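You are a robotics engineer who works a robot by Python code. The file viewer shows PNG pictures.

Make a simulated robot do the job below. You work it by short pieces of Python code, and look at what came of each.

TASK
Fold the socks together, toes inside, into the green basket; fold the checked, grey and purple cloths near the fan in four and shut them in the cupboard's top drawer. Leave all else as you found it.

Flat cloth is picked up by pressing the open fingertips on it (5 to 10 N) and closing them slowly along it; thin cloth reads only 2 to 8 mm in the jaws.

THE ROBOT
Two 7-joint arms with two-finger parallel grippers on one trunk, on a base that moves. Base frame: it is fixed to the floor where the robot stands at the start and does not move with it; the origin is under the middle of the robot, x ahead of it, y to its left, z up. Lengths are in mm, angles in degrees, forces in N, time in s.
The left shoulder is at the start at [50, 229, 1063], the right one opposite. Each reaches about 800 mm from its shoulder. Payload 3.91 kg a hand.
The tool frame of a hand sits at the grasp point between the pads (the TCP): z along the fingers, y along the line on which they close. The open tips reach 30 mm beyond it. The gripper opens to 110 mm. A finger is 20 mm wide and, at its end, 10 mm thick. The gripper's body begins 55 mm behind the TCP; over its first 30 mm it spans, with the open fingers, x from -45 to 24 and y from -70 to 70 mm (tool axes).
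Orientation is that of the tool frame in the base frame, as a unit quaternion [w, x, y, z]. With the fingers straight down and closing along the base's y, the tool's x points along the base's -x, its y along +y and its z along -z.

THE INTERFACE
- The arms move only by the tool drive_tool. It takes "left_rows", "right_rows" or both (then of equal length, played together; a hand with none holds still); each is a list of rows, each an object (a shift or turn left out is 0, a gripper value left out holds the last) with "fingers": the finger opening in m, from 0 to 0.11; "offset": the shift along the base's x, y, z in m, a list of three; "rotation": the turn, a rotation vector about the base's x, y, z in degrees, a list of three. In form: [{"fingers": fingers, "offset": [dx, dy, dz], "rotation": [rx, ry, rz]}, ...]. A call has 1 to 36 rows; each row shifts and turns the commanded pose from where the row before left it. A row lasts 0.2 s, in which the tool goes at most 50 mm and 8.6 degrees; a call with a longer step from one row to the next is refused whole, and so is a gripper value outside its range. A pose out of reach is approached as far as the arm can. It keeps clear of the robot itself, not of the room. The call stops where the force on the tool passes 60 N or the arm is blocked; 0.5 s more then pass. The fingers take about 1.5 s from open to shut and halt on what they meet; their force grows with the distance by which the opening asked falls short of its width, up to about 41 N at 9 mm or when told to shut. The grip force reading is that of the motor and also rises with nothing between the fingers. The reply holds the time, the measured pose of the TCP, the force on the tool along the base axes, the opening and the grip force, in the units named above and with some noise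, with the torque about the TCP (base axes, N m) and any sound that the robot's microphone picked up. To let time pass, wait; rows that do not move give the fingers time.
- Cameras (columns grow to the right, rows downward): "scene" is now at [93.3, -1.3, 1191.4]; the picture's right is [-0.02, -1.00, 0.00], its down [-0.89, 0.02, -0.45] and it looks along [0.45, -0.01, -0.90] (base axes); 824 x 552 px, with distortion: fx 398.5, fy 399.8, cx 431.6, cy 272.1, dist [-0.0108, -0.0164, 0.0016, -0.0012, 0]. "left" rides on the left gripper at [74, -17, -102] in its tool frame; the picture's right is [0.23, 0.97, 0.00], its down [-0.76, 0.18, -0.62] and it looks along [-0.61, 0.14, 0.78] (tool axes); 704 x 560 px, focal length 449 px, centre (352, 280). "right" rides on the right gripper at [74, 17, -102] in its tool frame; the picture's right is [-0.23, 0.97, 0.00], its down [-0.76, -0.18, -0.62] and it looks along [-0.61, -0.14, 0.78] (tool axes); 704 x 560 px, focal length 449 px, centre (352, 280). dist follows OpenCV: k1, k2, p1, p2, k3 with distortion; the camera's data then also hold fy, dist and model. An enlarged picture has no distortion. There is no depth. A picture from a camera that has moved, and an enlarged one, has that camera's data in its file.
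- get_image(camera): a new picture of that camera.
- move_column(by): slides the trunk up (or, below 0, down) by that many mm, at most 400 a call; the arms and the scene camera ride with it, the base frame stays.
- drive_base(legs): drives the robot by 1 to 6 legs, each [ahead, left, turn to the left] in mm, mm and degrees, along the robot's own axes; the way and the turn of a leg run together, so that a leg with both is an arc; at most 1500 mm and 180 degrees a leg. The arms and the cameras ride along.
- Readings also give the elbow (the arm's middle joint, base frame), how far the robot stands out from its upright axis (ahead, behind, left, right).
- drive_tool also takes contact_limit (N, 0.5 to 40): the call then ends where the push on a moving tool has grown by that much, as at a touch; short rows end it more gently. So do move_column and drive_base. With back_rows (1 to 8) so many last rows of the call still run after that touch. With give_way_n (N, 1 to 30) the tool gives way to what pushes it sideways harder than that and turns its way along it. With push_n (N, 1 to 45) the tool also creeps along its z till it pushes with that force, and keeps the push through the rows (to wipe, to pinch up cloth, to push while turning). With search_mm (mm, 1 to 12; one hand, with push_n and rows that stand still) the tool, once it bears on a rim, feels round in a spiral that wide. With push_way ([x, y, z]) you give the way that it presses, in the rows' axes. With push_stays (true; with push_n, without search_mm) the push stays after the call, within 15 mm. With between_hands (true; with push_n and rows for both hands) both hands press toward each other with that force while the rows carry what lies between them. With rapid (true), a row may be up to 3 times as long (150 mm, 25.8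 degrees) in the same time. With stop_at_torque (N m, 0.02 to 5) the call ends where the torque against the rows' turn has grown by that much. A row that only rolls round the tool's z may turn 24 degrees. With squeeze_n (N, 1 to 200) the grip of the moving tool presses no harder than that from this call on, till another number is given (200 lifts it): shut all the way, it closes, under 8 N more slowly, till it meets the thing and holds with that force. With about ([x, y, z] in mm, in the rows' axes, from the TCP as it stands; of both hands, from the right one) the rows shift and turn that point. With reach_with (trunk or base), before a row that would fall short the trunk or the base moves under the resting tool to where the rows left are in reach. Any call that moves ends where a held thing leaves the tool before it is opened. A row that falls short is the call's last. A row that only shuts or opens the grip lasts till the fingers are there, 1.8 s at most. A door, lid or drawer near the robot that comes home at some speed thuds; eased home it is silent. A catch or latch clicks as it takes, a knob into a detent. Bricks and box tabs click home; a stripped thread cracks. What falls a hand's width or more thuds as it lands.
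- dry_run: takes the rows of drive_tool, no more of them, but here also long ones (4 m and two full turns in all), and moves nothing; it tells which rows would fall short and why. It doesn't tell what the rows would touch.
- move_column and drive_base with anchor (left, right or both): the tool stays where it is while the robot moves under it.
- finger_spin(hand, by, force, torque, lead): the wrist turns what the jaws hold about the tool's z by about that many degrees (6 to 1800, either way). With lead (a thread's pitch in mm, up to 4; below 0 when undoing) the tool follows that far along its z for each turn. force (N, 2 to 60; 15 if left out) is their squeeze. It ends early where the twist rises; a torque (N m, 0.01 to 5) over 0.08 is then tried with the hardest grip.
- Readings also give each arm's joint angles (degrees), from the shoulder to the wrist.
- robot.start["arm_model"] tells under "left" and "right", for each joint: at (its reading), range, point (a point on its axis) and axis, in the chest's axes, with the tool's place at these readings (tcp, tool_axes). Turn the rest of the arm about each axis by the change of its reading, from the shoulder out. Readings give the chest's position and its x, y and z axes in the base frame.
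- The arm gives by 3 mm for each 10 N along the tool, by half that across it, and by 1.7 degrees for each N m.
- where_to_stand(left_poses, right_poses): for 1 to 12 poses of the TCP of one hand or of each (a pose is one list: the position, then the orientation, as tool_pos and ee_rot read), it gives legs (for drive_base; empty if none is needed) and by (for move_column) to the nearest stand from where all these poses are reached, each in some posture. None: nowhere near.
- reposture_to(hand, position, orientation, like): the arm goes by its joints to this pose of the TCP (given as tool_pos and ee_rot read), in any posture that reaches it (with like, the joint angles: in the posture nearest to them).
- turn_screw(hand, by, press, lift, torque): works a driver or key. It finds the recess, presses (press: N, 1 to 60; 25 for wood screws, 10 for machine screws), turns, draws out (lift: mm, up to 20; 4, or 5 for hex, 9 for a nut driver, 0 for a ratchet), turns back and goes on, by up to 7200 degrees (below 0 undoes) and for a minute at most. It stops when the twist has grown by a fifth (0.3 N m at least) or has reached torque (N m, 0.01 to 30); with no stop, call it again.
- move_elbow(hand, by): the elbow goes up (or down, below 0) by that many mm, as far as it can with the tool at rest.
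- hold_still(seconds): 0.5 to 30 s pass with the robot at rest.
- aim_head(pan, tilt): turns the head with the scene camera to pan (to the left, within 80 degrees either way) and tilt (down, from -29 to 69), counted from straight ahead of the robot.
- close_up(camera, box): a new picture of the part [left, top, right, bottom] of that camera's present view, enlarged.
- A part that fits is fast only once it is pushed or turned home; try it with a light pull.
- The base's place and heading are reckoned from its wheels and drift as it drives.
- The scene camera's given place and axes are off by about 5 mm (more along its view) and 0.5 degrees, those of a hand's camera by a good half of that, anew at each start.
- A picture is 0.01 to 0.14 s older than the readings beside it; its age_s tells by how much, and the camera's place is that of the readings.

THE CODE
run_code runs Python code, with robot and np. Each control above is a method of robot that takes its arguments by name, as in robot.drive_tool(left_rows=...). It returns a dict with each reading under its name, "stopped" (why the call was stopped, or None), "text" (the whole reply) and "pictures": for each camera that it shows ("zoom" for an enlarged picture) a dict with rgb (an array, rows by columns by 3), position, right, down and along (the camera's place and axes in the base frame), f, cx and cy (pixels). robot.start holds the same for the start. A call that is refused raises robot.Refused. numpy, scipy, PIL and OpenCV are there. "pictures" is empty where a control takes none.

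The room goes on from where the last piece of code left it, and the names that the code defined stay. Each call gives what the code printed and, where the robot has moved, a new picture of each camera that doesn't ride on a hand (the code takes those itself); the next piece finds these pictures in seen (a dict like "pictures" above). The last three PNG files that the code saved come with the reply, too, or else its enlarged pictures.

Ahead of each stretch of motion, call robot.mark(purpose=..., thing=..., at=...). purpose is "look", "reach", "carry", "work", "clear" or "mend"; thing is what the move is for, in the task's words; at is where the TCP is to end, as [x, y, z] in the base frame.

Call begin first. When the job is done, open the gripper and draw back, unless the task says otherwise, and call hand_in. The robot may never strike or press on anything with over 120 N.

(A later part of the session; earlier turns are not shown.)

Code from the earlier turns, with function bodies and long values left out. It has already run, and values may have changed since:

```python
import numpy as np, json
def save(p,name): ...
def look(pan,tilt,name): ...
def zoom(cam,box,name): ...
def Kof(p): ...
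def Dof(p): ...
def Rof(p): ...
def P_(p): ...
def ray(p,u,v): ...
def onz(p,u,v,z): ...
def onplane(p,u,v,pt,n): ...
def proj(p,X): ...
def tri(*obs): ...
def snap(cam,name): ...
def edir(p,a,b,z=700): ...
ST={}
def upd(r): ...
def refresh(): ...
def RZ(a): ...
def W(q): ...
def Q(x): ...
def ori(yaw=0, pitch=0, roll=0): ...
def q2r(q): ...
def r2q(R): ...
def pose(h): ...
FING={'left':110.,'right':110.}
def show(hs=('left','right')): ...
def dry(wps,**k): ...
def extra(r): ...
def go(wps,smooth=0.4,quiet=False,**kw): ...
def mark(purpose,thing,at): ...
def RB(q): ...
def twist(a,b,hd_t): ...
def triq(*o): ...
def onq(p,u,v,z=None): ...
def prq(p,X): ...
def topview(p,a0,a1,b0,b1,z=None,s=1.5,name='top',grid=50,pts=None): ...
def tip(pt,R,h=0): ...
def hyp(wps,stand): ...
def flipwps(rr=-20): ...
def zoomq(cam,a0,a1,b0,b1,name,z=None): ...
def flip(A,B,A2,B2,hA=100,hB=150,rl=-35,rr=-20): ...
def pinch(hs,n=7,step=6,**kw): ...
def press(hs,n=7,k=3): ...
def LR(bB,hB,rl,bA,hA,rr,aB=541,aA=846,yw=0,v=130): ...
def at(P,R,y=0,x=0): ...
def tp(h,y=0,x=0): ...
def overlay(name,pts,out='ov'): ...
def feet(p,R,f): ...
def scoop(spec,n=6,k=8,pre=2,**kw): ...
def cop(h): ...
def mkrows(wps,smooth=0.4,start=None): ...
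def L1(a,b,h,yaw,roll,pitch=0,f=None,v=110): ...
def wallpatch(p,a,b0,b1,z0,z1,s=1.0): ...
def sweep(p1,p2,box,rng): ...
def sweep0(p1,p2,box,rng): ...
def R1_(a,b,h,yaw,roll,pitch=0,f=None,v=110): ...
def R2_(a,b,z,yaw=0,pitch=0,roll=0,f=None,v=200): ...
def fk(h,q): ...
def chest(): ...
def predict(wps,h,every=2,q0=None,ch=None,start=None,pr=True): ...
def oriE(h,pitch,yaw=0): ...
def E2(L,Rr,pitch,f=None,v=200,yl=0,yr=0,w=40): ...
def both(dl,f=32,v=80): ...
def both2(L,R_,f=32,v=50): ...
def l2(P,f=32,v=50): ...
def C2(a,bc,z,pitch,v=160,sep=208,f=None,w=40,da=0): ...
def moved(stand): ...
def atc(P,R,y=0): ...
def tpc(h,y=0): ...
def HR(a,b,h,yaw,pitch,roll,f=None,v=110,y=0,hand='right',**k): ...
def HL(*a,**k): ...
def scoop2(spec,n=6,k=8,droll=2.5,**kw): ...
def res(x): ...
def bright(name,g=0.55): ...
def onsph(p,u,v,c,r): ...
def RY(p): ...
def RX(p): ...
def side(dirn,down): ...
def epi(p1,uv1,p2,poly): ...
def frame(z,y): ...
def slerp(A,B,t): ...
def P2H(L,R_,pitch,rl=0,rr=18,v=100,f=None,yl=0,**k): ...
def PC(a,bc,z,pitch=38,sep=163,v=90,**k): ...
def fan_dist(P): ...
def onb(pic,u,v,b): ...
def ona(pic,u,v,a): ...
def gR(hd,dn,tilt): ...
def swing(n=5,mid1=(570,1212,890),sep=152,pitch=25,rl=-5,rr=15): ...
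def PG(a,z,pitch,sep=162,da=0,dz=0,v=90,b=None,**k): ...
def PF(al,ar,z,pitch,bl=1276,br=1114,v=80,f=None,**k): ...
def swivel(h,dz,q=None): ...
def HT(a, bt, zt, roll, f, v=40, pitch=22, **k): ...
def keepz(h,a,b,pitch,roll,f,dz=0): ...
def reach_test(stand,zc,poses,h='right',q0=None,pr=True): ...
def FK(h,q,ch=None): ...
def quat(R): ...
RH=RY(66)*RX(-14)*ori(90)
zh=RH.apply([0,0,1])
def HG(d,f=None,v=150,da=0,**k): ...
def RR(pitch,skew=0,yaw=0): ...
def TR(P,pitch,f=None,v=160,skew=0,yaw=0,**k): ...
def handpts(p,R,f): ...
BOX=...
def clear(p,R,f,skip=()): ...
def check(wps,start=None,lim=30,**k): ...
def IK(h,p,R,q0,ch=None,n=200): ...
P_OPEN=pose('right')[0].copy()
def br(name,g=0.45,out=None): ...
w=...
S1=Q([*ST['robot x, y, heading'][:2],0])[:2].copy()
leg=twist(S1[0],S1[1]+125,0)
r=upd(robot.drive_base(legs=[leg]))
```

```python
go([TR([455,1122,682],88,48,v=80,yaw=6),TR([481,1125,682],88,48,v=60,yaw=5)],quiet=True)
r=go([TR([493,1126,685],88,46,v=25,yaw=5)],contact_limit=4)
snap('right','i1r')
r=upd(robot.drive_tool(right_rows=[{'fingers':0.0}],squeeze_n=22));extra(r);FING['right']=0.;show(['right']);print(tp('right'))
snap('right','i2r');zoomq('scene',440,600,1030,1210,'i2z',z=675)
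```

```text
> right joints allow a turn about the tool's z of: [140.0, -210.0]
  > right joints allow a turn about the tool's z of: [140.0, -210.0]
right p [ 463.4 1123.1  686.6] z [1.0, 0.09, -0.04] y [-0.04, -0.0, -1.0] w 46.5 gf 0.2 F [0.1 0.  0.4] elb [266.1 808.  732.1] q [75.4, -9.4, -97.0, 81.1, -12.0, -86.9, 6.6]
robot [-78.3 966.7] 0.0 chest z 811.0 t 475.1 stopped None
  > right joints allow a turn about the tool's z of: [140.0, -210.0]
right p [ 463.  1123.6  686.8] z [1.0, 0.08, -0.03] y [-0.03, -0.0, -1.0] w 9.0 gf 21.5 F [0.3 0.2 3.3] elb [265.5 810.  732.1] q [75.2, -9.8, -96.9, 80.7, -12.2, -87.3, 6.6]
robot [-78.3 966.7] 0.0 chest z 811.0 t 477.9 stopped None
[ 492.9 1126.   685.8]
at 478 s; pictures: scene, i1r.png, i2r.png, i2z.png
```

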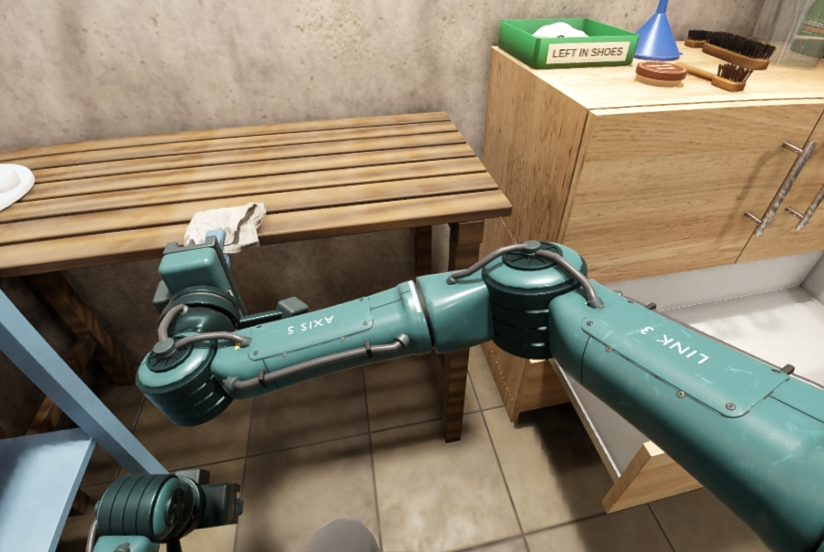

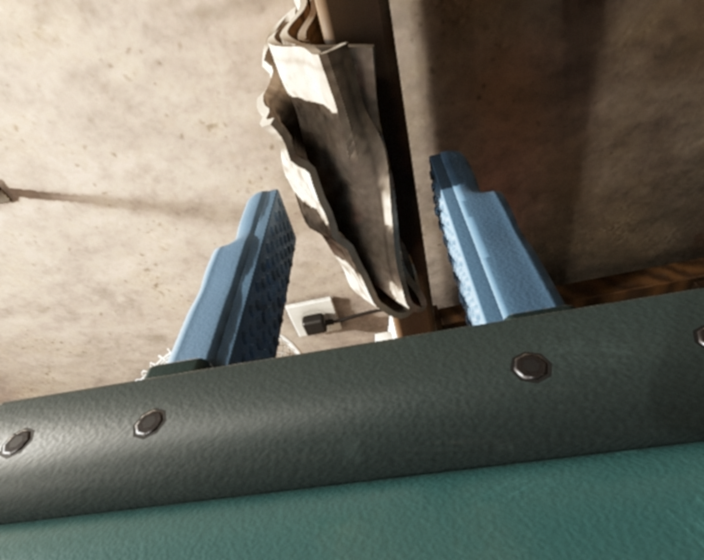

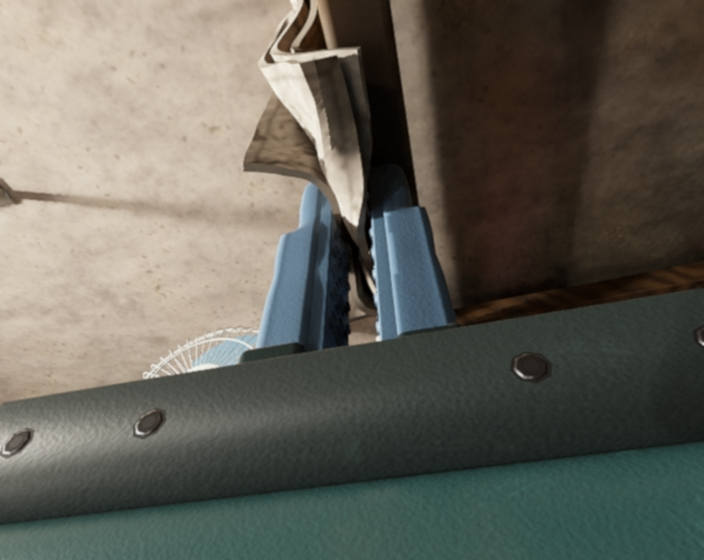

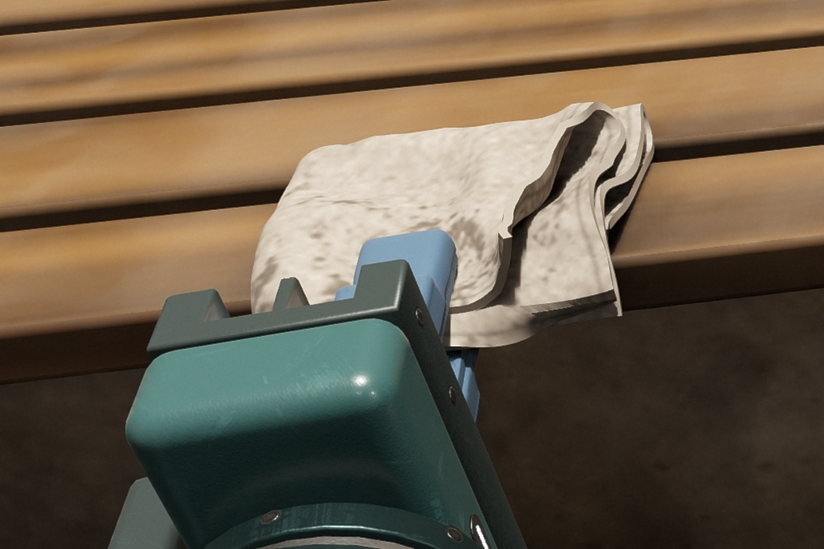

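```python
w=[TR([488,1124,722],85,v=70,yaw=5),TR([458,1100,762],78,v=90,yaw=5),TR([425,1010,755],70,v=130,yaw=5)]
dry(w);check(w)
mark('carry','grey cloth, into the top drawer',[437,258,363])
go(w)
snap('right','i3r')
leg=twist(S1[0],S1[1]-8,0);print(leg)
r=upd(robot.drive_base(legs=[leg]));extra(r);show(['right']);print(tp('right'))
snap('right','i4r');zoom('scene',[520,270,720,440],'i4z');br('i4z',0.7)
```

```text
dry 12 rows: every row is in reach
{'table': (7, 0)}
  > right joints allow a turn about the tool's z of: [130.0, -220.0]
right p [ 396.9 1007.8  764.5] z [0.94, 0.09, -0.34] y [-0.34, -0.03, -0.94] w 6.2 gf 19.3 F [0.6 0.5 0.7] elb [279.7 702.7 765.8] q [80.9, 10.0, -79.1, 117.1, 13.8, -103.8, -8.1]
robot [-78.3 966.7] 0.0 chest z 811.3 t 480.8 stopped None
[-0.19142405871193613, -132.8893244309926, 0.0]
right p [397.2 873.5 764.2] z [0.94, 0.09, -0.34] y [-0.34, -0.03, -0.94] w 6.2 gf 19.1 F [0.4 0.3 0.5] elb [280.3 569.  767.1] q [81.0, 10.0, -79.0, 116.9, 14.1, -103.8, -8.3]
robot [-76.8 832.2] 0.4 chest z 811.1 t 482.8 stopped None
[425.2 876.1 753.9]
at 484 s; pictures: scene, i4r.png, i4z.png, i4zb.png
```

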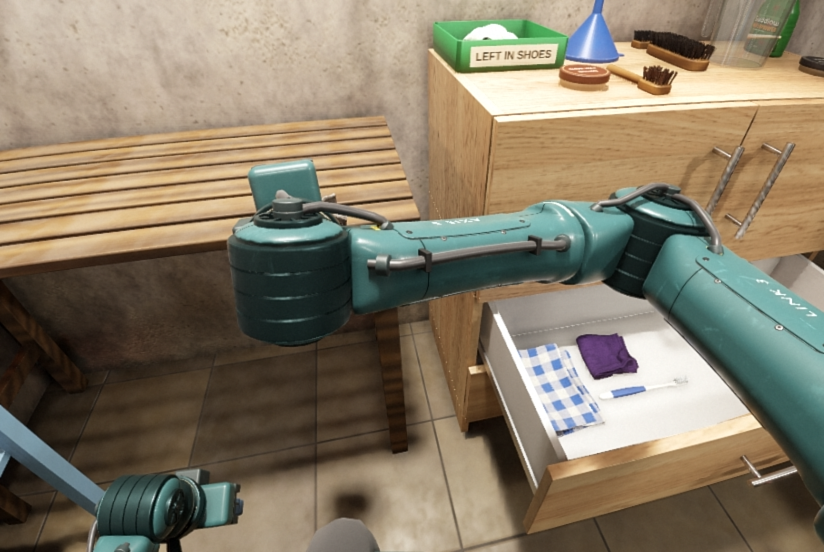

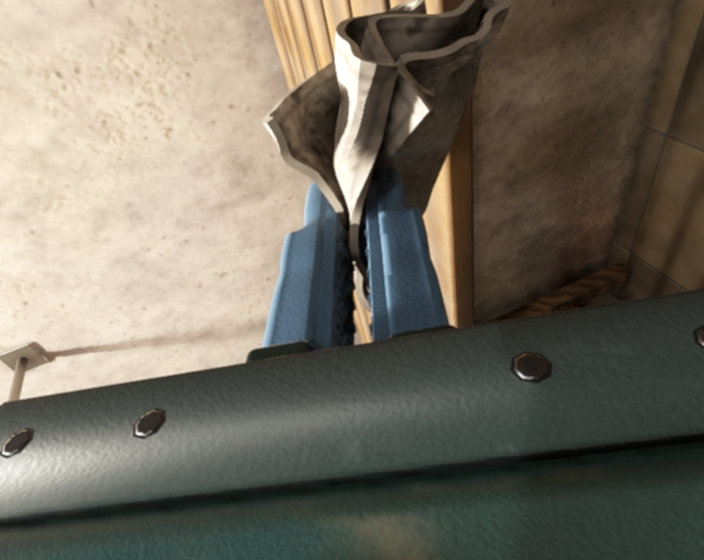

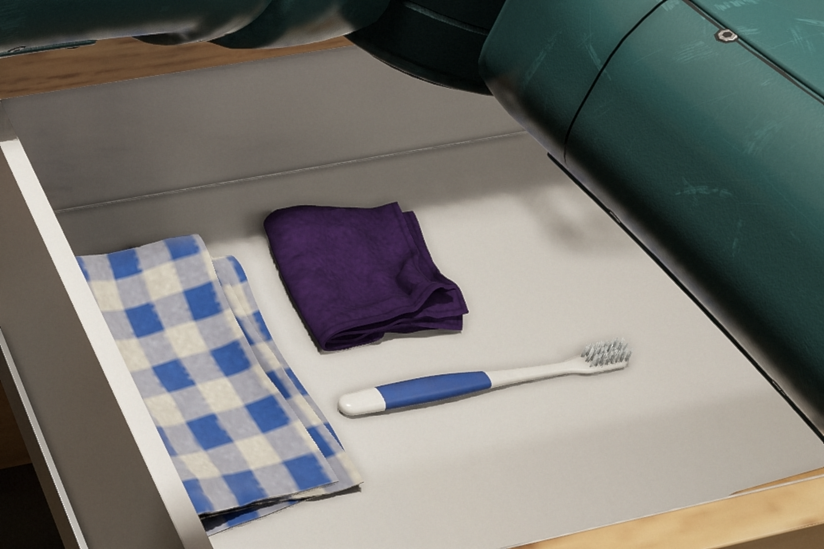

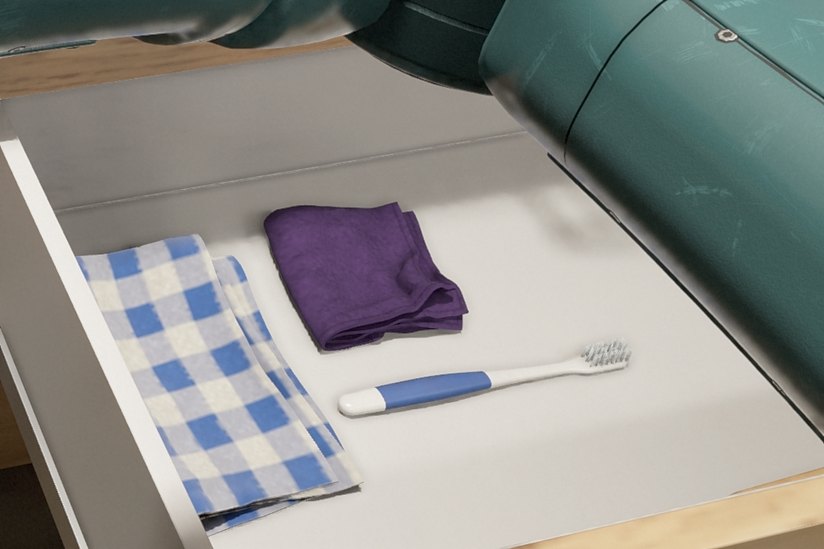

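```python
print('purple',[onq('i4z',*uv,322).round() for uv in[(265,220),(412,212),(468,312),(462,330),(322,350)]],'brush',onq('i4z',339,405,322).round(),onq('i4z',631,352,326).round())
print('hnd',ona('g0',737,147,474).round(),ona('g0',696,243,474).round(),ona('g0',795,143,474).round())
B3=250
w=[TR([415,720,690],64,v=200,yaw=3),TR([415,560,590],56,v=200,yaw=0),TR([425,400,480],52,v=180,yaw=-3),TR([455,290,430],52,v=140,yaw=-4),TR([480,B3,412],52,v=100,yaw=-4)]
w2=[TR([505,B3-15,378],52,v=60,yaw=0),TR([485,B3-8,366],47,v=50,yaw=0),TR([466,B3-3,351],40,v=50,yaw=0),TR([453,B3,338],35,v=40,yaw=0)]
dry(w+w2);check(w+w2,lim=45);predict(w+w2,'right',3);
```

```text
purple [array([521., 399., 322.]), array([508., 299., 322.]), array([427., 311., 322.]), array([416., 322., 322.]), array([421., 414., 322.])] brush [384. 423. 322.] [379. 236. 326.]
hnd [474. 293. 753.] [474. 280. 585.] [474. 186. 752.]
dry 34 rows: every row is in reach
{'front': (32, 27), 'floor': (15, 33), 'doors': (36, 26), 'hnd': (28, 21), 'brush': (32, 33), 'arm-front': (27, 27)}
r 0 tcp [397. 864. 760.] elb [279. 560. 764.] wr [219. 847. 827.] q [  80.   12.  -79.  119.   14. -104.   -8.] err 0
r 3 tcp [391. 765. 721.] elb [242. 459. 744.] wr [218. 753. 799.] q [ 75.  32. -78. 132.  16. -99.  -8.] err 0
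r 6 tcp [389. 661. 668.] elb [159. 362. 742.] wr [223. 655. 760.] q [ 68.  55. -79. 138.  16. -83.  -9.] err 0
r 9 tcp [391. 562. 607.] elb [ 72. 312. 762.] wr [232. 562. 713.] q [ 61.  74. -81. 133.  15. -61. -10.] err 0
r 12 tcp [396. 474. 548.] elb [ 31. 300. 777.] wr [243. 478. 660.] q [ 56.  82. -85. 122.  10. -42.  -7.] err 0
r 15 tcp [405. 390. 494.] elb [ 24. 299. 775.] wr [255. 398. 611.] q [ 51.  83. -87. 106.   6. -26.  -3.] err 0
r 18 tcp [424. 317. 460.] elb [ 38. 303. 760.] wr [275. 327. 577.] q [ 49.  79. -86.  87.   2. -11.   0.] err 0
r 21 tcp [450. 262. 435.] elb [ 67. 316. 736.] wr [301. 272. 552.] q [ 49.  72. -87.  67.   1.   1.   1.] err 0
r 24 tcp [472. 242. 410.] elb [ 99. 338. 705.] wr [322. 246. 527.] q [ 48.  62. -86.  48.   1.  13.  -1.] err 0
r 27 tcp [469. 240. 390.] elb [114. 350. 697.] wr [327. 240. 515.] q [ 50.  59. -91.  41.  -2.  18.   3.] err 0
r 30 tcp [447. 247. 374.] elb [121. 346. 717.] wr [325. 247. 519.] q [  59.   60. -109.   45.   -8.   16.   18.] err 0
r 33 tcp [436. 250. 363.] elb [131. 349. 723.] wr [327. 250. 518.] q [  63.   59. -119.   46.  -11.   17.   26.] err 0
at 486 s; pictures: scene
```

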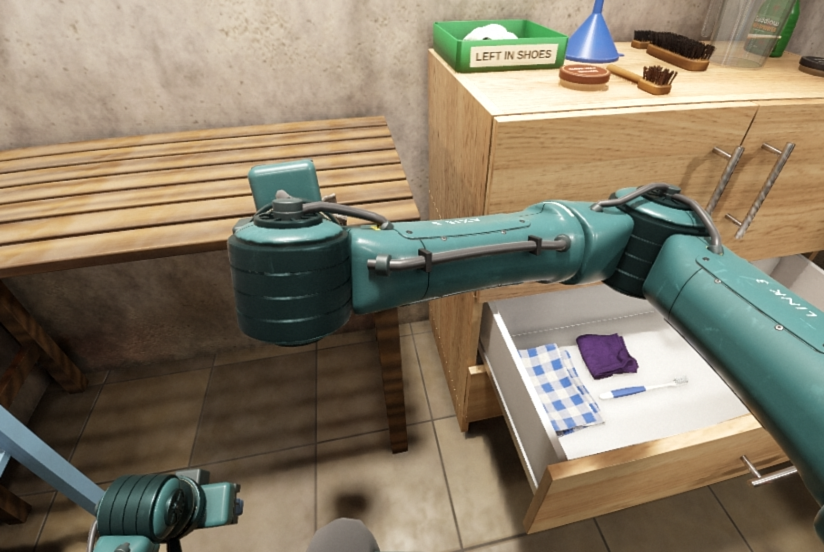

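```python
BOX['hnd']=([466,175,560],[514,302,760]);check(w+w2,lim=45)
go(w,smooth=0.6)
snap('right','i5r');zoom('scene',[570,250,770,420],'i5z')
```

```text
{'front': (32, 27), 'floor': (15, 33), 'doors': (36, 26), 'hnd': (38, 22), 'brush': (32, 33), 'arm-front': (27, 27)}
  > right joints allow a turn about the tool's z of: [230.0, -230.0]
right p [456.4 251.6 431.1] z [0.79, -0.05, -0.62] y [-0.61, 0.04, -0.79] w 6.2 gf 19.5 F [0.5 0.2 0.7] elb [ 76.2 320.  732. ] q [52.3, 69.2, -91.0, 61.8, 5.9, 4.4, -2.9]
robot [-76.7 831.9] 0.4 chest z 810.7 t 491.8 stopped None
at 492 s; pictures: scene, i5r.png, i5z.png
```

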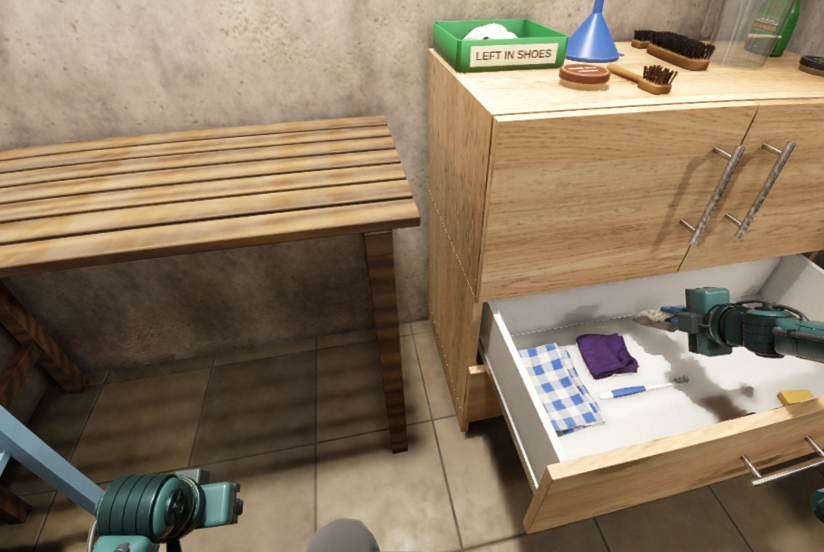

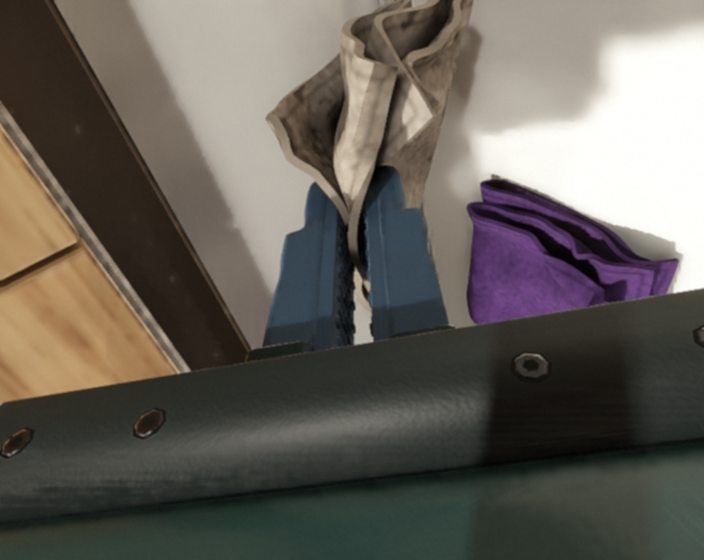

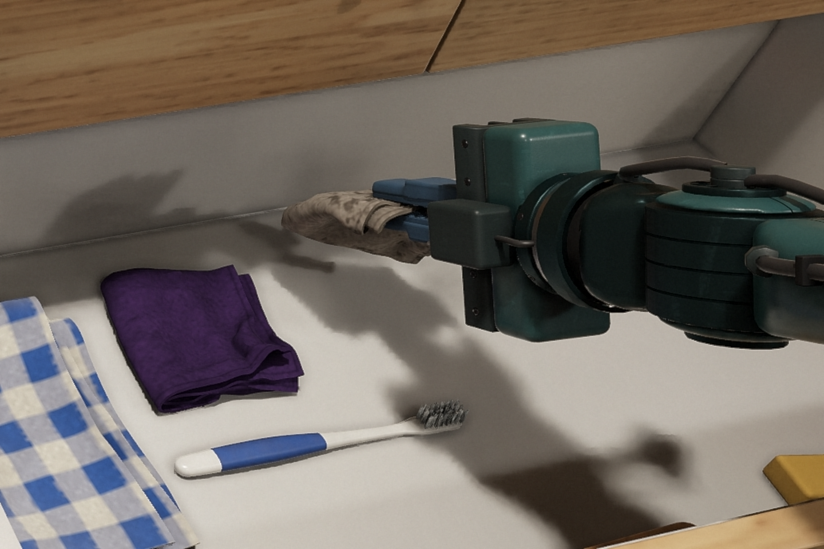

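```python
for b in(275,285): print('far left',onb('i5z',283,218,b).round())
for b in(195,205): print('far right',onb('i5z',420,262,b).round())
print(triq(('i5z',420,262),('i5r',472,2)))
for uv in[(432,118),(395,68),(268,120)]: print(uv,[onb('i5r',*uv,b).round() for b in(200,212)])
print(tp('right'))
```

```text
far left [523. 275. 356.]
far left [514. 285. 367.]
far right [482. 195. 339.]
far right [475. 205. 349.]
(array([474.5, 205.4, 349.7]), [0.0, 0.0])
(432, 118) [array([396., 200., 447.]), array([424., 212., 421.])]
(395, 68) [array([421., 200., 430.]), array([469., 212., 391.])]
(268, 120) [array([426., 200., 452.]), array([477., 212., 430.])]
[480.  250.  412.6]
at 492 s; pictures: none, as the robot has not moved
```

```python
w2=[TR([500,228,395],55,v=70,yaw=0),TR([517,217,377],56,v=60,yaw=3),TR([492,228,367],49,v=50,yaw=3),TR([470,240,352],41,v=50,yaw=3),TR([454,248,338],35,v=40,yaw=3)]
dry(w2);check(w2,lim=35);predict(w2,'right',4)
```

```text
dry 15 rows: every row is in reach
{'front': (28, 3), 'floor': (15, 14), 'doors': (30, 5), 'brush': (33, 6), 'arm-front': (22, 5)}
r 0 tcp [458. 249. 429.] elb [ 78. 322. 728.] wr [308. 258. 545.] q [ 50.  69. -89.  60.   6.   6.  -4.] err 0
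r 4 tcp [485. 221. 402.] elb [129. 371. 674.] wr [328. 216. 509.] q [ 47.  52. -83.  25.   5.  29. -10.] err 0
r 8 tcp [468. 228. 385.] elb [125. 362. 685.] wr [326. 220. 512.] q [ 50.  55. -91.  30.  -1.  26.  -0.] err 0
r 12 tcp [442. 244. 367.] elb [126. 350. 712.] wr [327. 238. 518.] q [  59.   58. -110.   41.  -11.   21.   18.] err 0
r 14 tcp [437. 247. 363.] elb [130. 351. 716.] wr [328. 241. 518.] q [  61.   58. -114.   42.  -13.   21.   22.] err 0
at 492 s; pictures: scene
```

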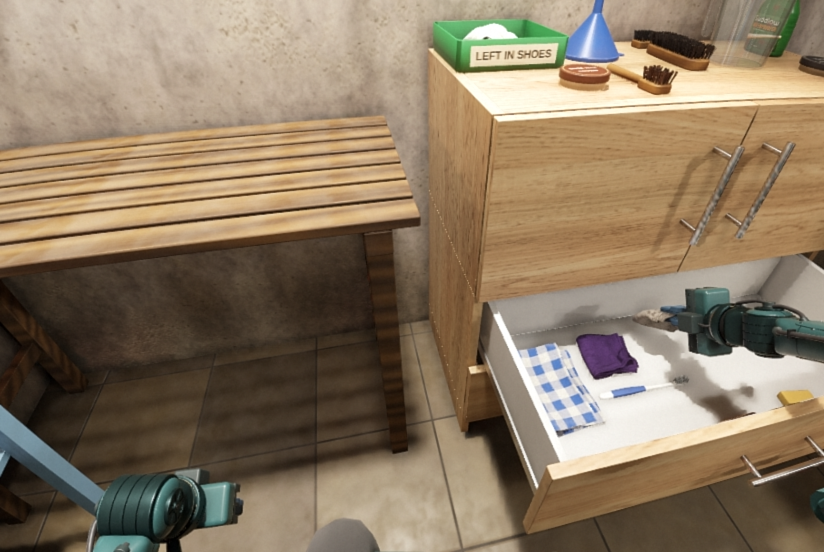

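```python
w2=[TR([499,232,395],55,v=70,yaw=-1),TR([516,222,377],56,v=60,yaw=1),TR([492,231,367],49,v=50,yaw=2),TR([470,241,352],41,v=50,yaw=2),TR([454,248,338],35,v=40,yaw=2)]
go(w2)
snap('right','i6r');zoom('scene',[570,260,770,420],'i6z')
```

```text
> right joints allow a turn about the tool's z of: [170.0, -220.0]
right p [436.6 247.2 362.5] z [0.57, 0.02, -0.82] y [-0.82, -0.03, -0.57] w 6.2 gf 19.1 F [ 0.6 -0.2  0.4] elb [129.3 350.  718. ] q [61.9, 57.9, -115.8, 43.1, -12.8, 19.7, 23.8]
robot [-76.7 831.9] 0.4 chest z 810.7 t 495.3 stopped None
at 495 s; pictures: scene, i6r.png, i6z.png
```

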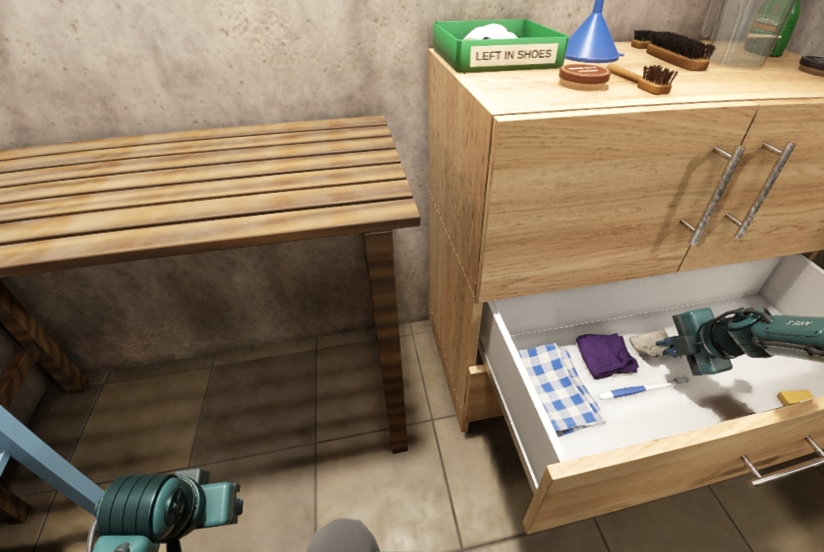

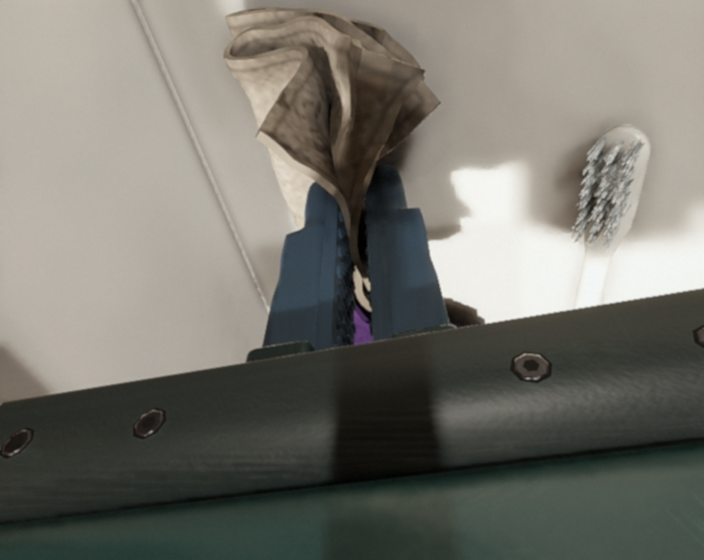

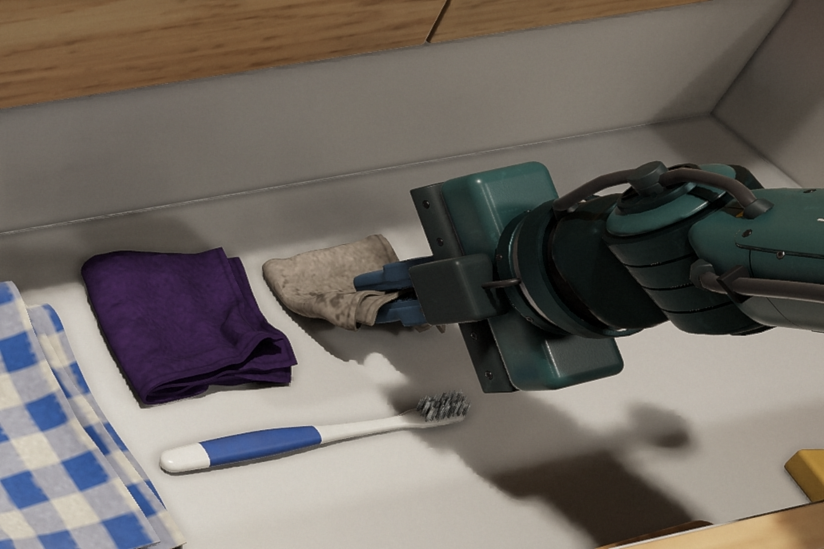

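```python
mark('clear','grey cloth, in the drawer',[370,250,500])
FING['right']=16.
w=[TR([451,247,339],35,26,T=0.6,fv=100,yaw=2),TR([432,244,344],33,28,v=45,yaw=2),TR([418,244,382],36,30,v=80,yaw=1),TR([400,250,470],42,32,v=140,yaw=0)]
dry(w);check(w,lim=30)
go(w)
snap('right','i7r');zoom('scene',[570,270,750,420],'i7z');topview('i7z',380,570,150,430,322,2.9,'i7t',grid=20)
```

```text
dry 13 rows: every row is in reach
{'floor': (9, 2), 'brush': (13, 6)}
  > right joints allow a turn about the tool's z of: [100.0, -240.0]
right p [379.7 249.6 492.4] z [0.67, 0.0, -0.74] y [-0.74, 0.0, -0.67] w 30.8 gf 0.0 F [0.4 0.3 0.2] elb [  9.2 293.8 804.1] q [102.8, 86.6, -138.3, 82.9, -66.6, 13.6, 68.7]
robot [-76.7 831.9] 0.4 chest z 811.4 t 498.5 stopped None
at 499 s; pictures: scene, i7r.png, i7z.png, i7t.png
```

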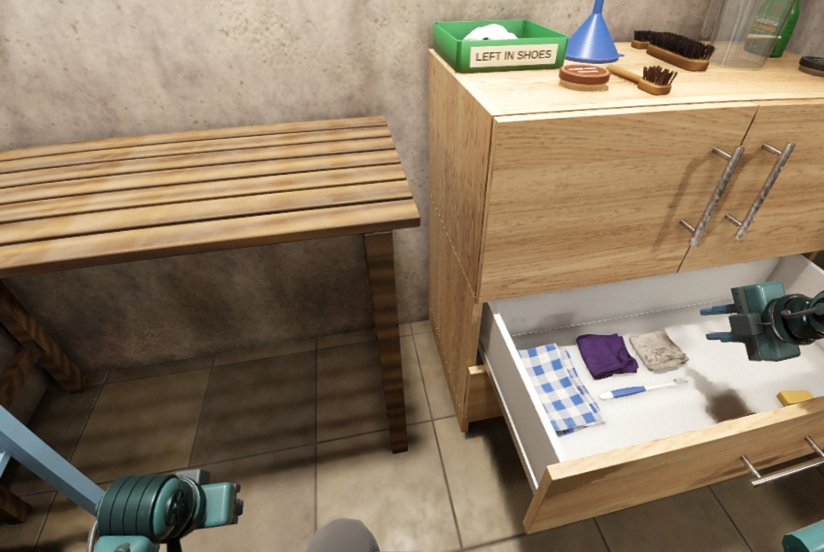

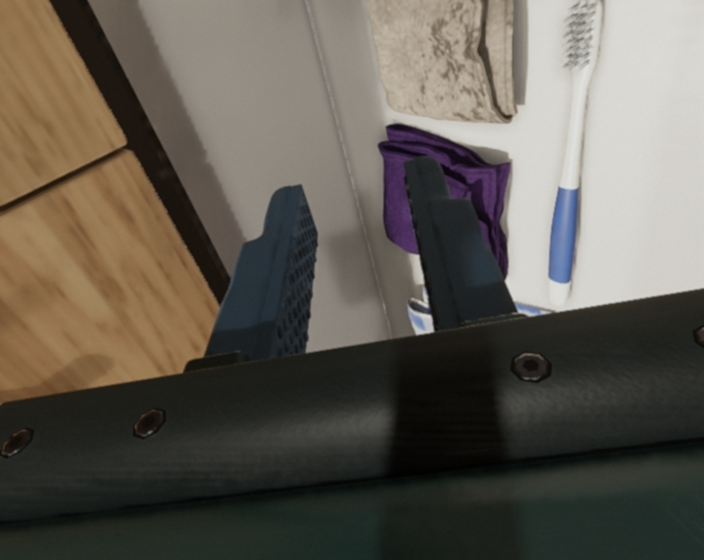

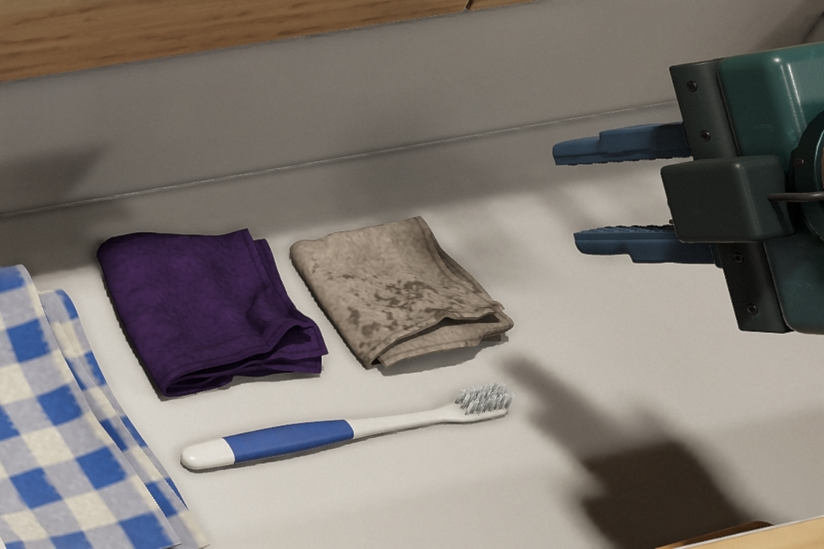

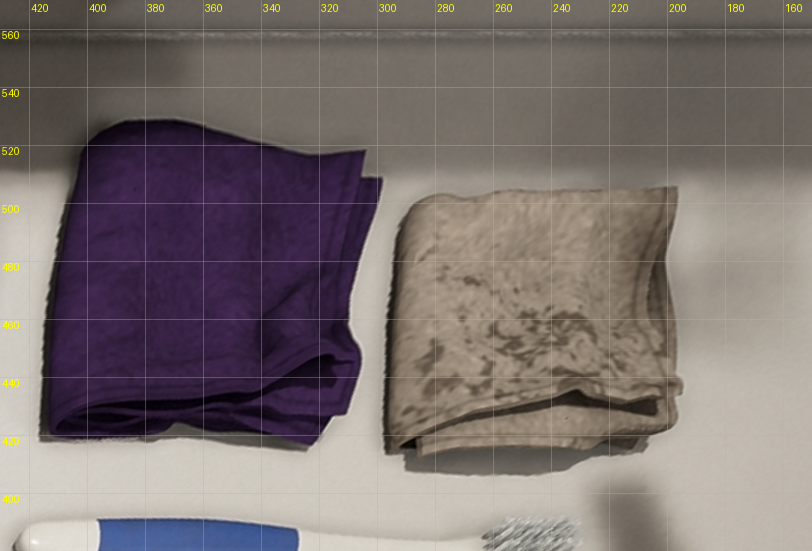

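```python
zoom('scene',[620,320,700,385],'j0z');zoom('right',[350,0,560,170],'j0rz');zoom('scene',[500,325,640,445],'j1z')
```

```text
at 499 s; pictures: j0z.png, j0rz.png, j1z.png
```

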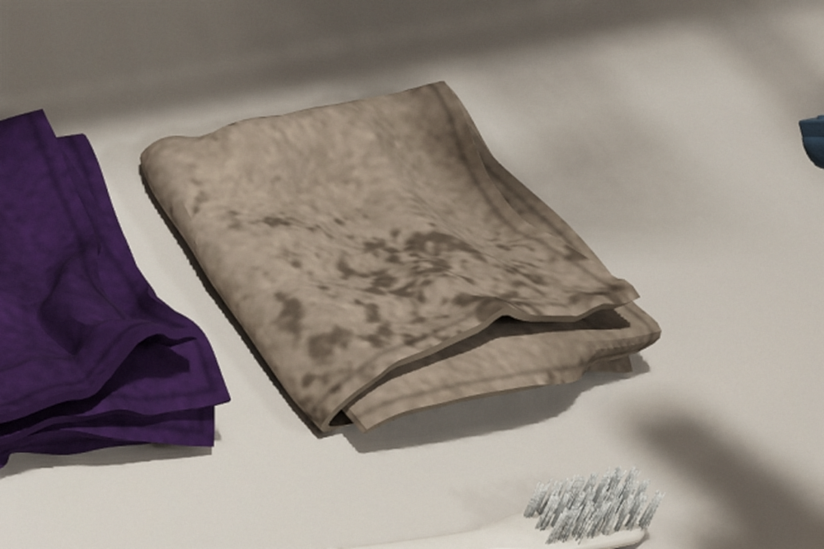

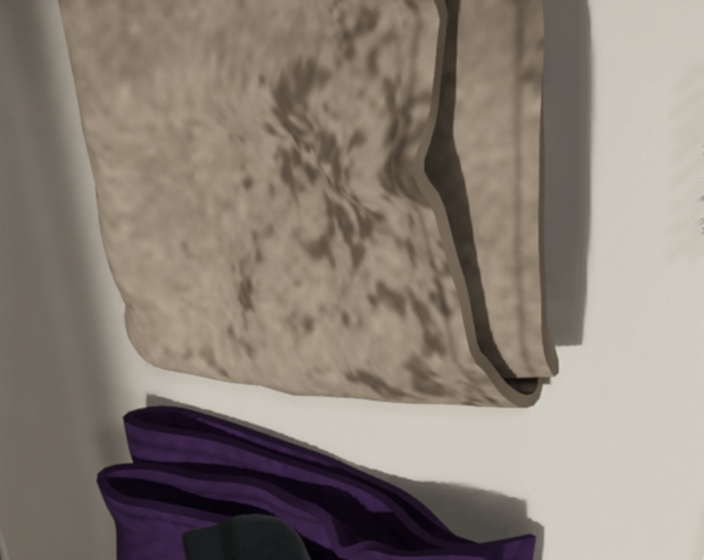

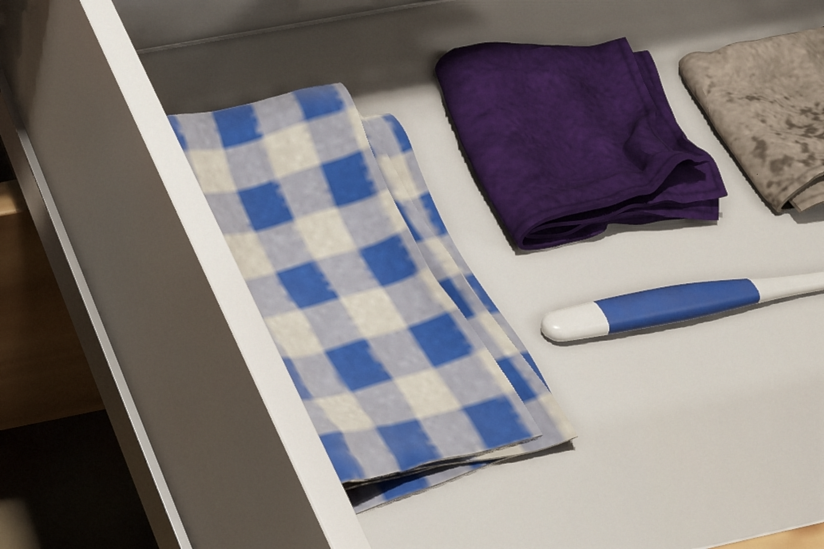

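```python
zoom('scene',[700,410,824,510],'j2z')
print('bar end',[onq('j2z',0,0,380).round()])
def HB(da,d,f=None,v=150,dz=0,**k): return {'right':(P_OPEN+[da,0,dz]-zh*d,RH,f),'v':v,**k}
wc=[TR([330,255,545],52,30,v=170,skew=-5),TR([175,265,545],62,30,v=170,skew=-12),HB(0,50,30,dz=60,v=140),HB(0,45,30,v=110)]
wp=[HB(0,0,28,v=55),HB(150,0),HB(299,0)]
dry(wc+wp);check(wc,lim=45);predict(wc+wp,'right',3);
```

```text
bar end [array([298., 324., 380.])]
dry 30 rows: right hand would fall short: row 14, 15, 16, 18, 19, 20, 21, 22, 23, 24, 25, 26, 27, 28, 29, 30 (row 14: joint 2, 3 at its end (1 is at the shoulder); short by 23.0 mm and 0.0 degrees; another posture of the arm reaches the last pose; with reach_with the robot looks for a place from which the rows are in reach)
{'front': (39, 2), 'bar': (14, 15)}
r 0 tcp [373. 250. 499.] elb [ -6. 293. 800.] wr [243. 252. 638.] q [ 105.   90. -138.   86.  -75.   14.   75.] err 0
r 3 tcp [304. 258. 557.] elb [-127.  313.  767.] wr [156. 274. 674.] q [ 107.  114. -126.  106. -108.   21.   92.] err 0
r 6 tcp [206. 266. 560.] elb [-225.  369.  768.] wr [ 46. 298. 659.] q [  99.  135. -123.  118. -110.   11.   85.] err 0
r 9 tcp [140. 272. 523.] elb [-244.  383.  801.] wr [-26. 314. 605.] q [  89.  138. -134.  116. -109.  -13.   80.] err 0
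r 12 tcp [127. 272. 447.] elb [-254.  421.  707.] wr [-42. 318. 522.] q [ 110.  147. -147.  104. -150.  -14.  107.] err 0
r 15 tcp [140. 268. 400.] elb [-247.  421.  693.] wr [-27. 315. 519.] q [ 114.  147. -147.  103. -150.   -8.  106.] err 37
r 18 tcp [175. 261. 388.] elb [-234.  421.  672.] wr [  2. 315. 520.] q [ 120.  147. -147.  103. -150.   -2.  105.] err 50
r 21 tcp [259. 260. 387.] elb [-157.  422.  597.] wr [ 83. 268. 499.] q [ 144.  147. -147.   87.  -77.   20.   22.] err 40
r 24 tcp [349. 260. 387.] elb [-72. 422. 563.] wr [161. 241. 506.] q [ 165.  147. -147.   75.  -93.   31.   28.] err 60
r 27 tcp [439. 260. 387.] elb [-53. 423. 560.] wr [187. 245. 529.] q [ 169.  147. -147.   77. -102.   34.   35.] err 109
r 29 tcp [469. 260. 387.] elb [-53. 423. 560.] wr [191. 249. 536.] q [ 169.  147. -147.   79. -103.   34.   38.] err 133
at 499 s; pictures: scene, j2z.png
```

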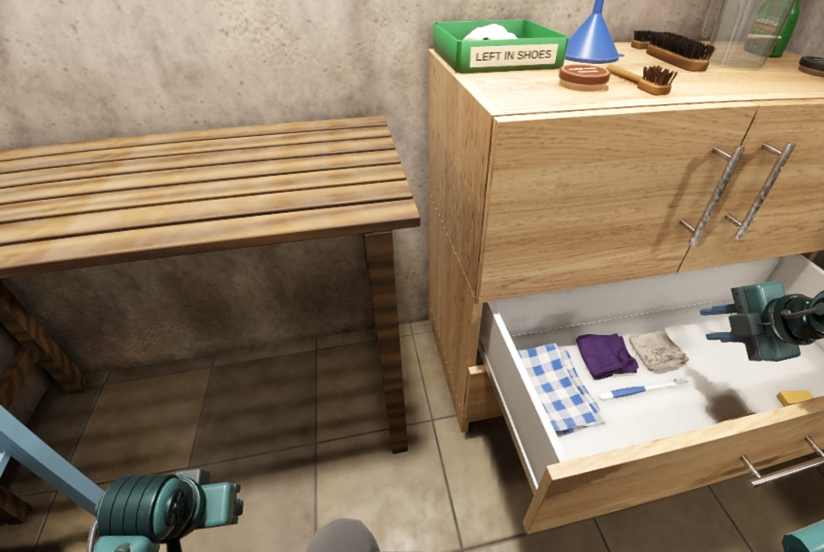

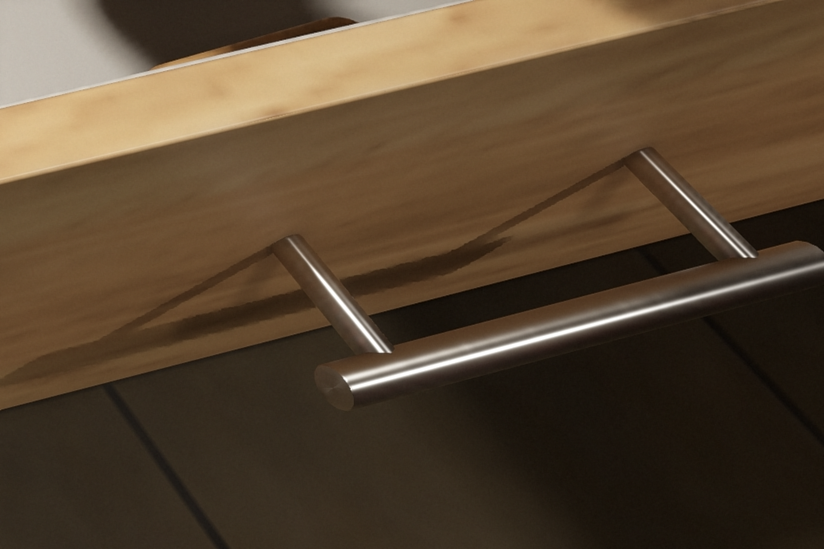

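```python
qa=np.array(ST['right_joint angles'])
for tips,pitch,sk in[([165,268,560],62,-12),([240,262,570],56,-8)]:
  pT,RT,_=TR(tips,pitch,skew=sk)['right']
  for q0 in([0,95,-80,115,-80,-50,80],[-25,105,-70,115,-70,-70,85]):
    q,e=IK('right',pT,RT,q0); print('target',tips,q.round(),round(e,4),FK('right',q)[2][3].round())
    for t in np.linspace(0,1,9):
        P,R,pts=FK('right',qa+(q-qa)*t); c=clear(P,R,31); print('  ',round(t,2),'tip',(P+R.apply([0,0,30])).round(),'elb',pts[3].round(),'z',R.apply([0,0,1]).round(1),{k:v for k,v in c.items() if v<50})
```

```text
target [165, 268, 560] [ -2. 123. -90. 123. -76. -64.  83.] 0.0 [-17. 331. 961.]
   0.0 tip [403. 252. 470.] elb [ 12. 294. 804.] z [ 0.7  0.  -0.7] {'front': 48}
   0.12 tip [359. 255. 438.] elb [-13. 293. 798.] z [ 0.7 -0.  -0.7] {'front': -5}
   0.25 tip [313. 252. 422.] elb [-39. 293. 803.] z [ 0.7 -0.1 -0.7] {'front': -5, 'bar': 38}
   0.38 tip [268. 245. 423.] elb [-60. 294. 819.] z [ 0.7 -0.1 -0.7] {'front': -9, 'bar': 29}
   0.5 tip [229. 238. 438.] elb [-74. 298. 844.] z [ 0.8 -0.2 -0.6] {'front': -7, 'bar': 26}
   0.62 tip [197. 234. 464.] elb [-78. 303. 874.] z [ 0.8 -0.2 -0.6] {'front': 0}
   0.75 tip [176. 236. 496.] elb [-70. 311. 906.] z [ 0.8 -0.3 -0.5] {'front': 36}
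   0.88 tip [166. 247. 530.] elb [-49. 320. 937.] z [ 0.8 -0.2 -0.5] {}
   1.0 tip [165. 268. 560.] elb [-17. 331. 961.] z [ 0.9 -0.2 -0.5] {}
target [165, 268, 560] [-25. 124. -78. 123. -70. -77.  87.] 0.0 [ 48. 335. 952.]
   0.0 tip [403. 252. 470.] elb [ 12. 294. 804.] z [ 0.7  0.  -0.7] {'front': 48}
   0.12 tip [353. 251. 433.] elb [-15. 293. 798.] z [ 0.7 -0.  -0.7] {'front': -7}
   0.25 tip [300. 242. 417.] elb [-40. 293. 806.] z [ 0.7 -0.1 -0.7] {'front': -4, 'bar': 32}
   0.38 tip [249. 228. 421.] elb [-59. 295. 827.] z [ 0.7 -0.2 -0.7] {'front': -3, 'bar': 19}
   0.5 tip [206. 216. 443.] elb [-67. 299. 857.] z [ 0.7 -0.2 -0.6] {'front': -9, 'bar': 30}
   0.62 tip [177. 211. 474.] elb [-60. 305. 890.] z [ 0.8 -0.3 -0.6] {'front': 23}
   0.75 tip [162. 217. 509.] elb [-37. 313. 922.] z [ 0.8 -0.3 -0.5] {}
   0.88 tip [160. 236. 540.] elb [  0. 323. 944.] z [ 0.8 -0.3 -0.5] {}
   1.0 tip [165. 268. 560.] elb [ 48. 335. 952.] z [ 0.9 -0.2 -0.5] {}
target [240, 262, 570] [  3. 126. -75. 119. -75. -40.  89.] 0.0 [-27. 340. 976.]
   0.0 tip [403. 252. 470.] elb [ 12. 294. 804.] z [ 0.7  0.  -0.7] {'front': 48}
   0.12 tip [365. 253. 447.] elb [-15. 293. 798.] z [ 0.7 -0.  -0.7] {'front': 0}
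   0.25 tip [326. 245. 439.] elb [-42. 293. 805.] z [ 0.7 -0.1 -0.7] {'front': -9}
   0.38 tip [290. 234. 445.] elb [-64. 295. 821.] z [ 0.7 -0.1 -0.7] {'front': 6}
   0.5 tip [260. 223. 464.] elb [-80. 299. 847.] z [ 0.7 -0.2 -0.7] {'front': -6}
   0.62 tip [239. 216. 491.] elb [-85. 306. 880.] z [ 0.8 -0.2 -0.6] {'front': -7}
   0.75 tip [229. 219. 521.] elb [-78. 315. 915.] z [ 0.8 -0.2 -0.6] {'front': 16}
   0.88 tip [231. 233. 550.] elb [-58. 326. 948.] z [ 0.8 -0.2 -0.6] {'front': 44}
   1.0 tip [240. 262. 570.] elb [-27. 340. 976.] z [ 0.8 -0.1 -0.6] {}
target [240, 262, 570] [-22. 131. -66. 119. -70. -56.  96.] 0.0 [ 57. 359. 985.]
   0.0 tip [403. 252. 470.] elb [ 12. 294. 804.] z [ 0.7  0.  -0.7] {'front': 48}
   0.12 tip [353. 244. 439.] elb [-19. 293. 799.] z [ 0.7 -0.  -0.7] {'front': -7}
   0.25 tip [301. 226. 431.] elb [-49. 293. 810.] z [ 0.7 -0.1 -0.7] {'front': -7, 'bar': 48}
   0.38 tip [254. 204. 443.] elb [-71. 297. 835.] z [ 0.7 -0.2 -0.7] {'front': -2, 'bar': 38}
   0.5 tip [220. 186. 471.] elb [-79. 303. 871.] z [ 0.7 -0.3 -0.6] {'front': -1}
   0.62 tip [203. 177. 508.] elb [-69. 312. 911.] z [ 0.7 -0.3 -0.6] {'front': 20}
   0.75 tip [204. 185. 544.] elb [-42. 325. 948.] z [ 0.8 -0.3 -0.6] {'front': 43}
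   0.88 tip [220. 213. 567.] elb [  1. 340. 975.] z [ 0.8 -0.3 -0.5] {}
   1.0 tip [240. 262. 570.] elb [ 57. 359. 985.] z [ 0.8 -0.1 -0.6] {}
at 499 s; pictures: none, as the robot has not moved
```

```python
import io,contextlib
def quietdry(w):
    with contextlib.redirect_stdout(io.StringIO()): r=dry(w)
    return r['text']
cands={}
for b1 in(300,360,420):
  for pit in(35,60,80):
    cands[(b1,pit)]=[TR([350,b1,545],pit,30,v=170,skew=-5),TR([175,b1,540],pit,30,v=170,skew=-10),HB(0,50,30,dz=60,v=140),HB(0,45,30,v=110)]
for k,w in cands.items():
    o=predict(w+wp,'right',pr=False); n=len(predict(w,'right',pr=False))
    print(k,quietdry(w+wp)[:90],'|',o[n-1][3].round(),o[-1][3].round())
```

```text
(300, 35) right hand would fall short: row 15, 16, 17, 18, 19, 20, 21, 22, 23, 24, 25, 26, 27, 28, 2 | [ 115.  147. -147.  102. -157.   -9.  112.] [ 166.  147. -147.   82. -105.   32.   41.]
(300, 60) right hand would fall short: row 14, 15, 16, 17, 18, 19, 20, 21, 22, 23, 24, 25, 26, 27, 2 | [ 111.  145. -145.  106. -143.   -6.  101.] [ 170.  145. -145.   77.   78.  -37. -144.]
(300, 80) every row is in reach | [ 115.  147. -147.  102. -157.   -9.  112.] [ 166.  147. -147.   82. -105.   32.   41.]
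(360, 35) right hand would fall short: row 17, 18, 19, 20, 21, 22, 23, 24, 25, 26, 27, 28, 29, 30, 3 | [ 112.  145. -145.  105. -140.   -6.   99.] [ 169.  145. -145.   78. -102.   37.   37.]
(360, 60) right hand would fall short: row 11, 17, 18, 19, 20, 21, 22, 23, 24, 25, 26, 27, 28, 29, 3 | [ 114.  147. -147.  103. -151.   -8.  106.] [ 170.  147. -147.   78. -104.   34.   38.]
(360, 80) right hand would fall short: row 4, 5, 6, 18, 34 (row 4: joint 3, 5 at its end (1 is at th | [ 114.  146. -146.  101. -164.  -11.  120.] [ 114.   94. -146.   93. -164.   10.  155.]
(420, 35) right hand would fall short: row 6, 7, 9, 10, 11, 12, 13, 14, 15, 16, 17, 18, 19 (row 6: j | [ 115.  146. -146.  101. -164.  -11.  120.] [ 114.   94. -146.   93. -164.   10.  155.]
(420, 60) every row is in reach | [ 115.  147. -147.  101. -164.  -11.  119.] [ 114.   95. -147.   93. -164.   10.  155.]
(420, 80) right hand would fall short: row 4, 5, 6, 7, 33, 34, 35, 36 (row 4: joint 3, 5 at its end  | [  52.   85. -147.   94.  112.   74. -102.] [  64.   54. -134.   54.  128.   36.  -97.]
at 499 s; pictures: scene
```

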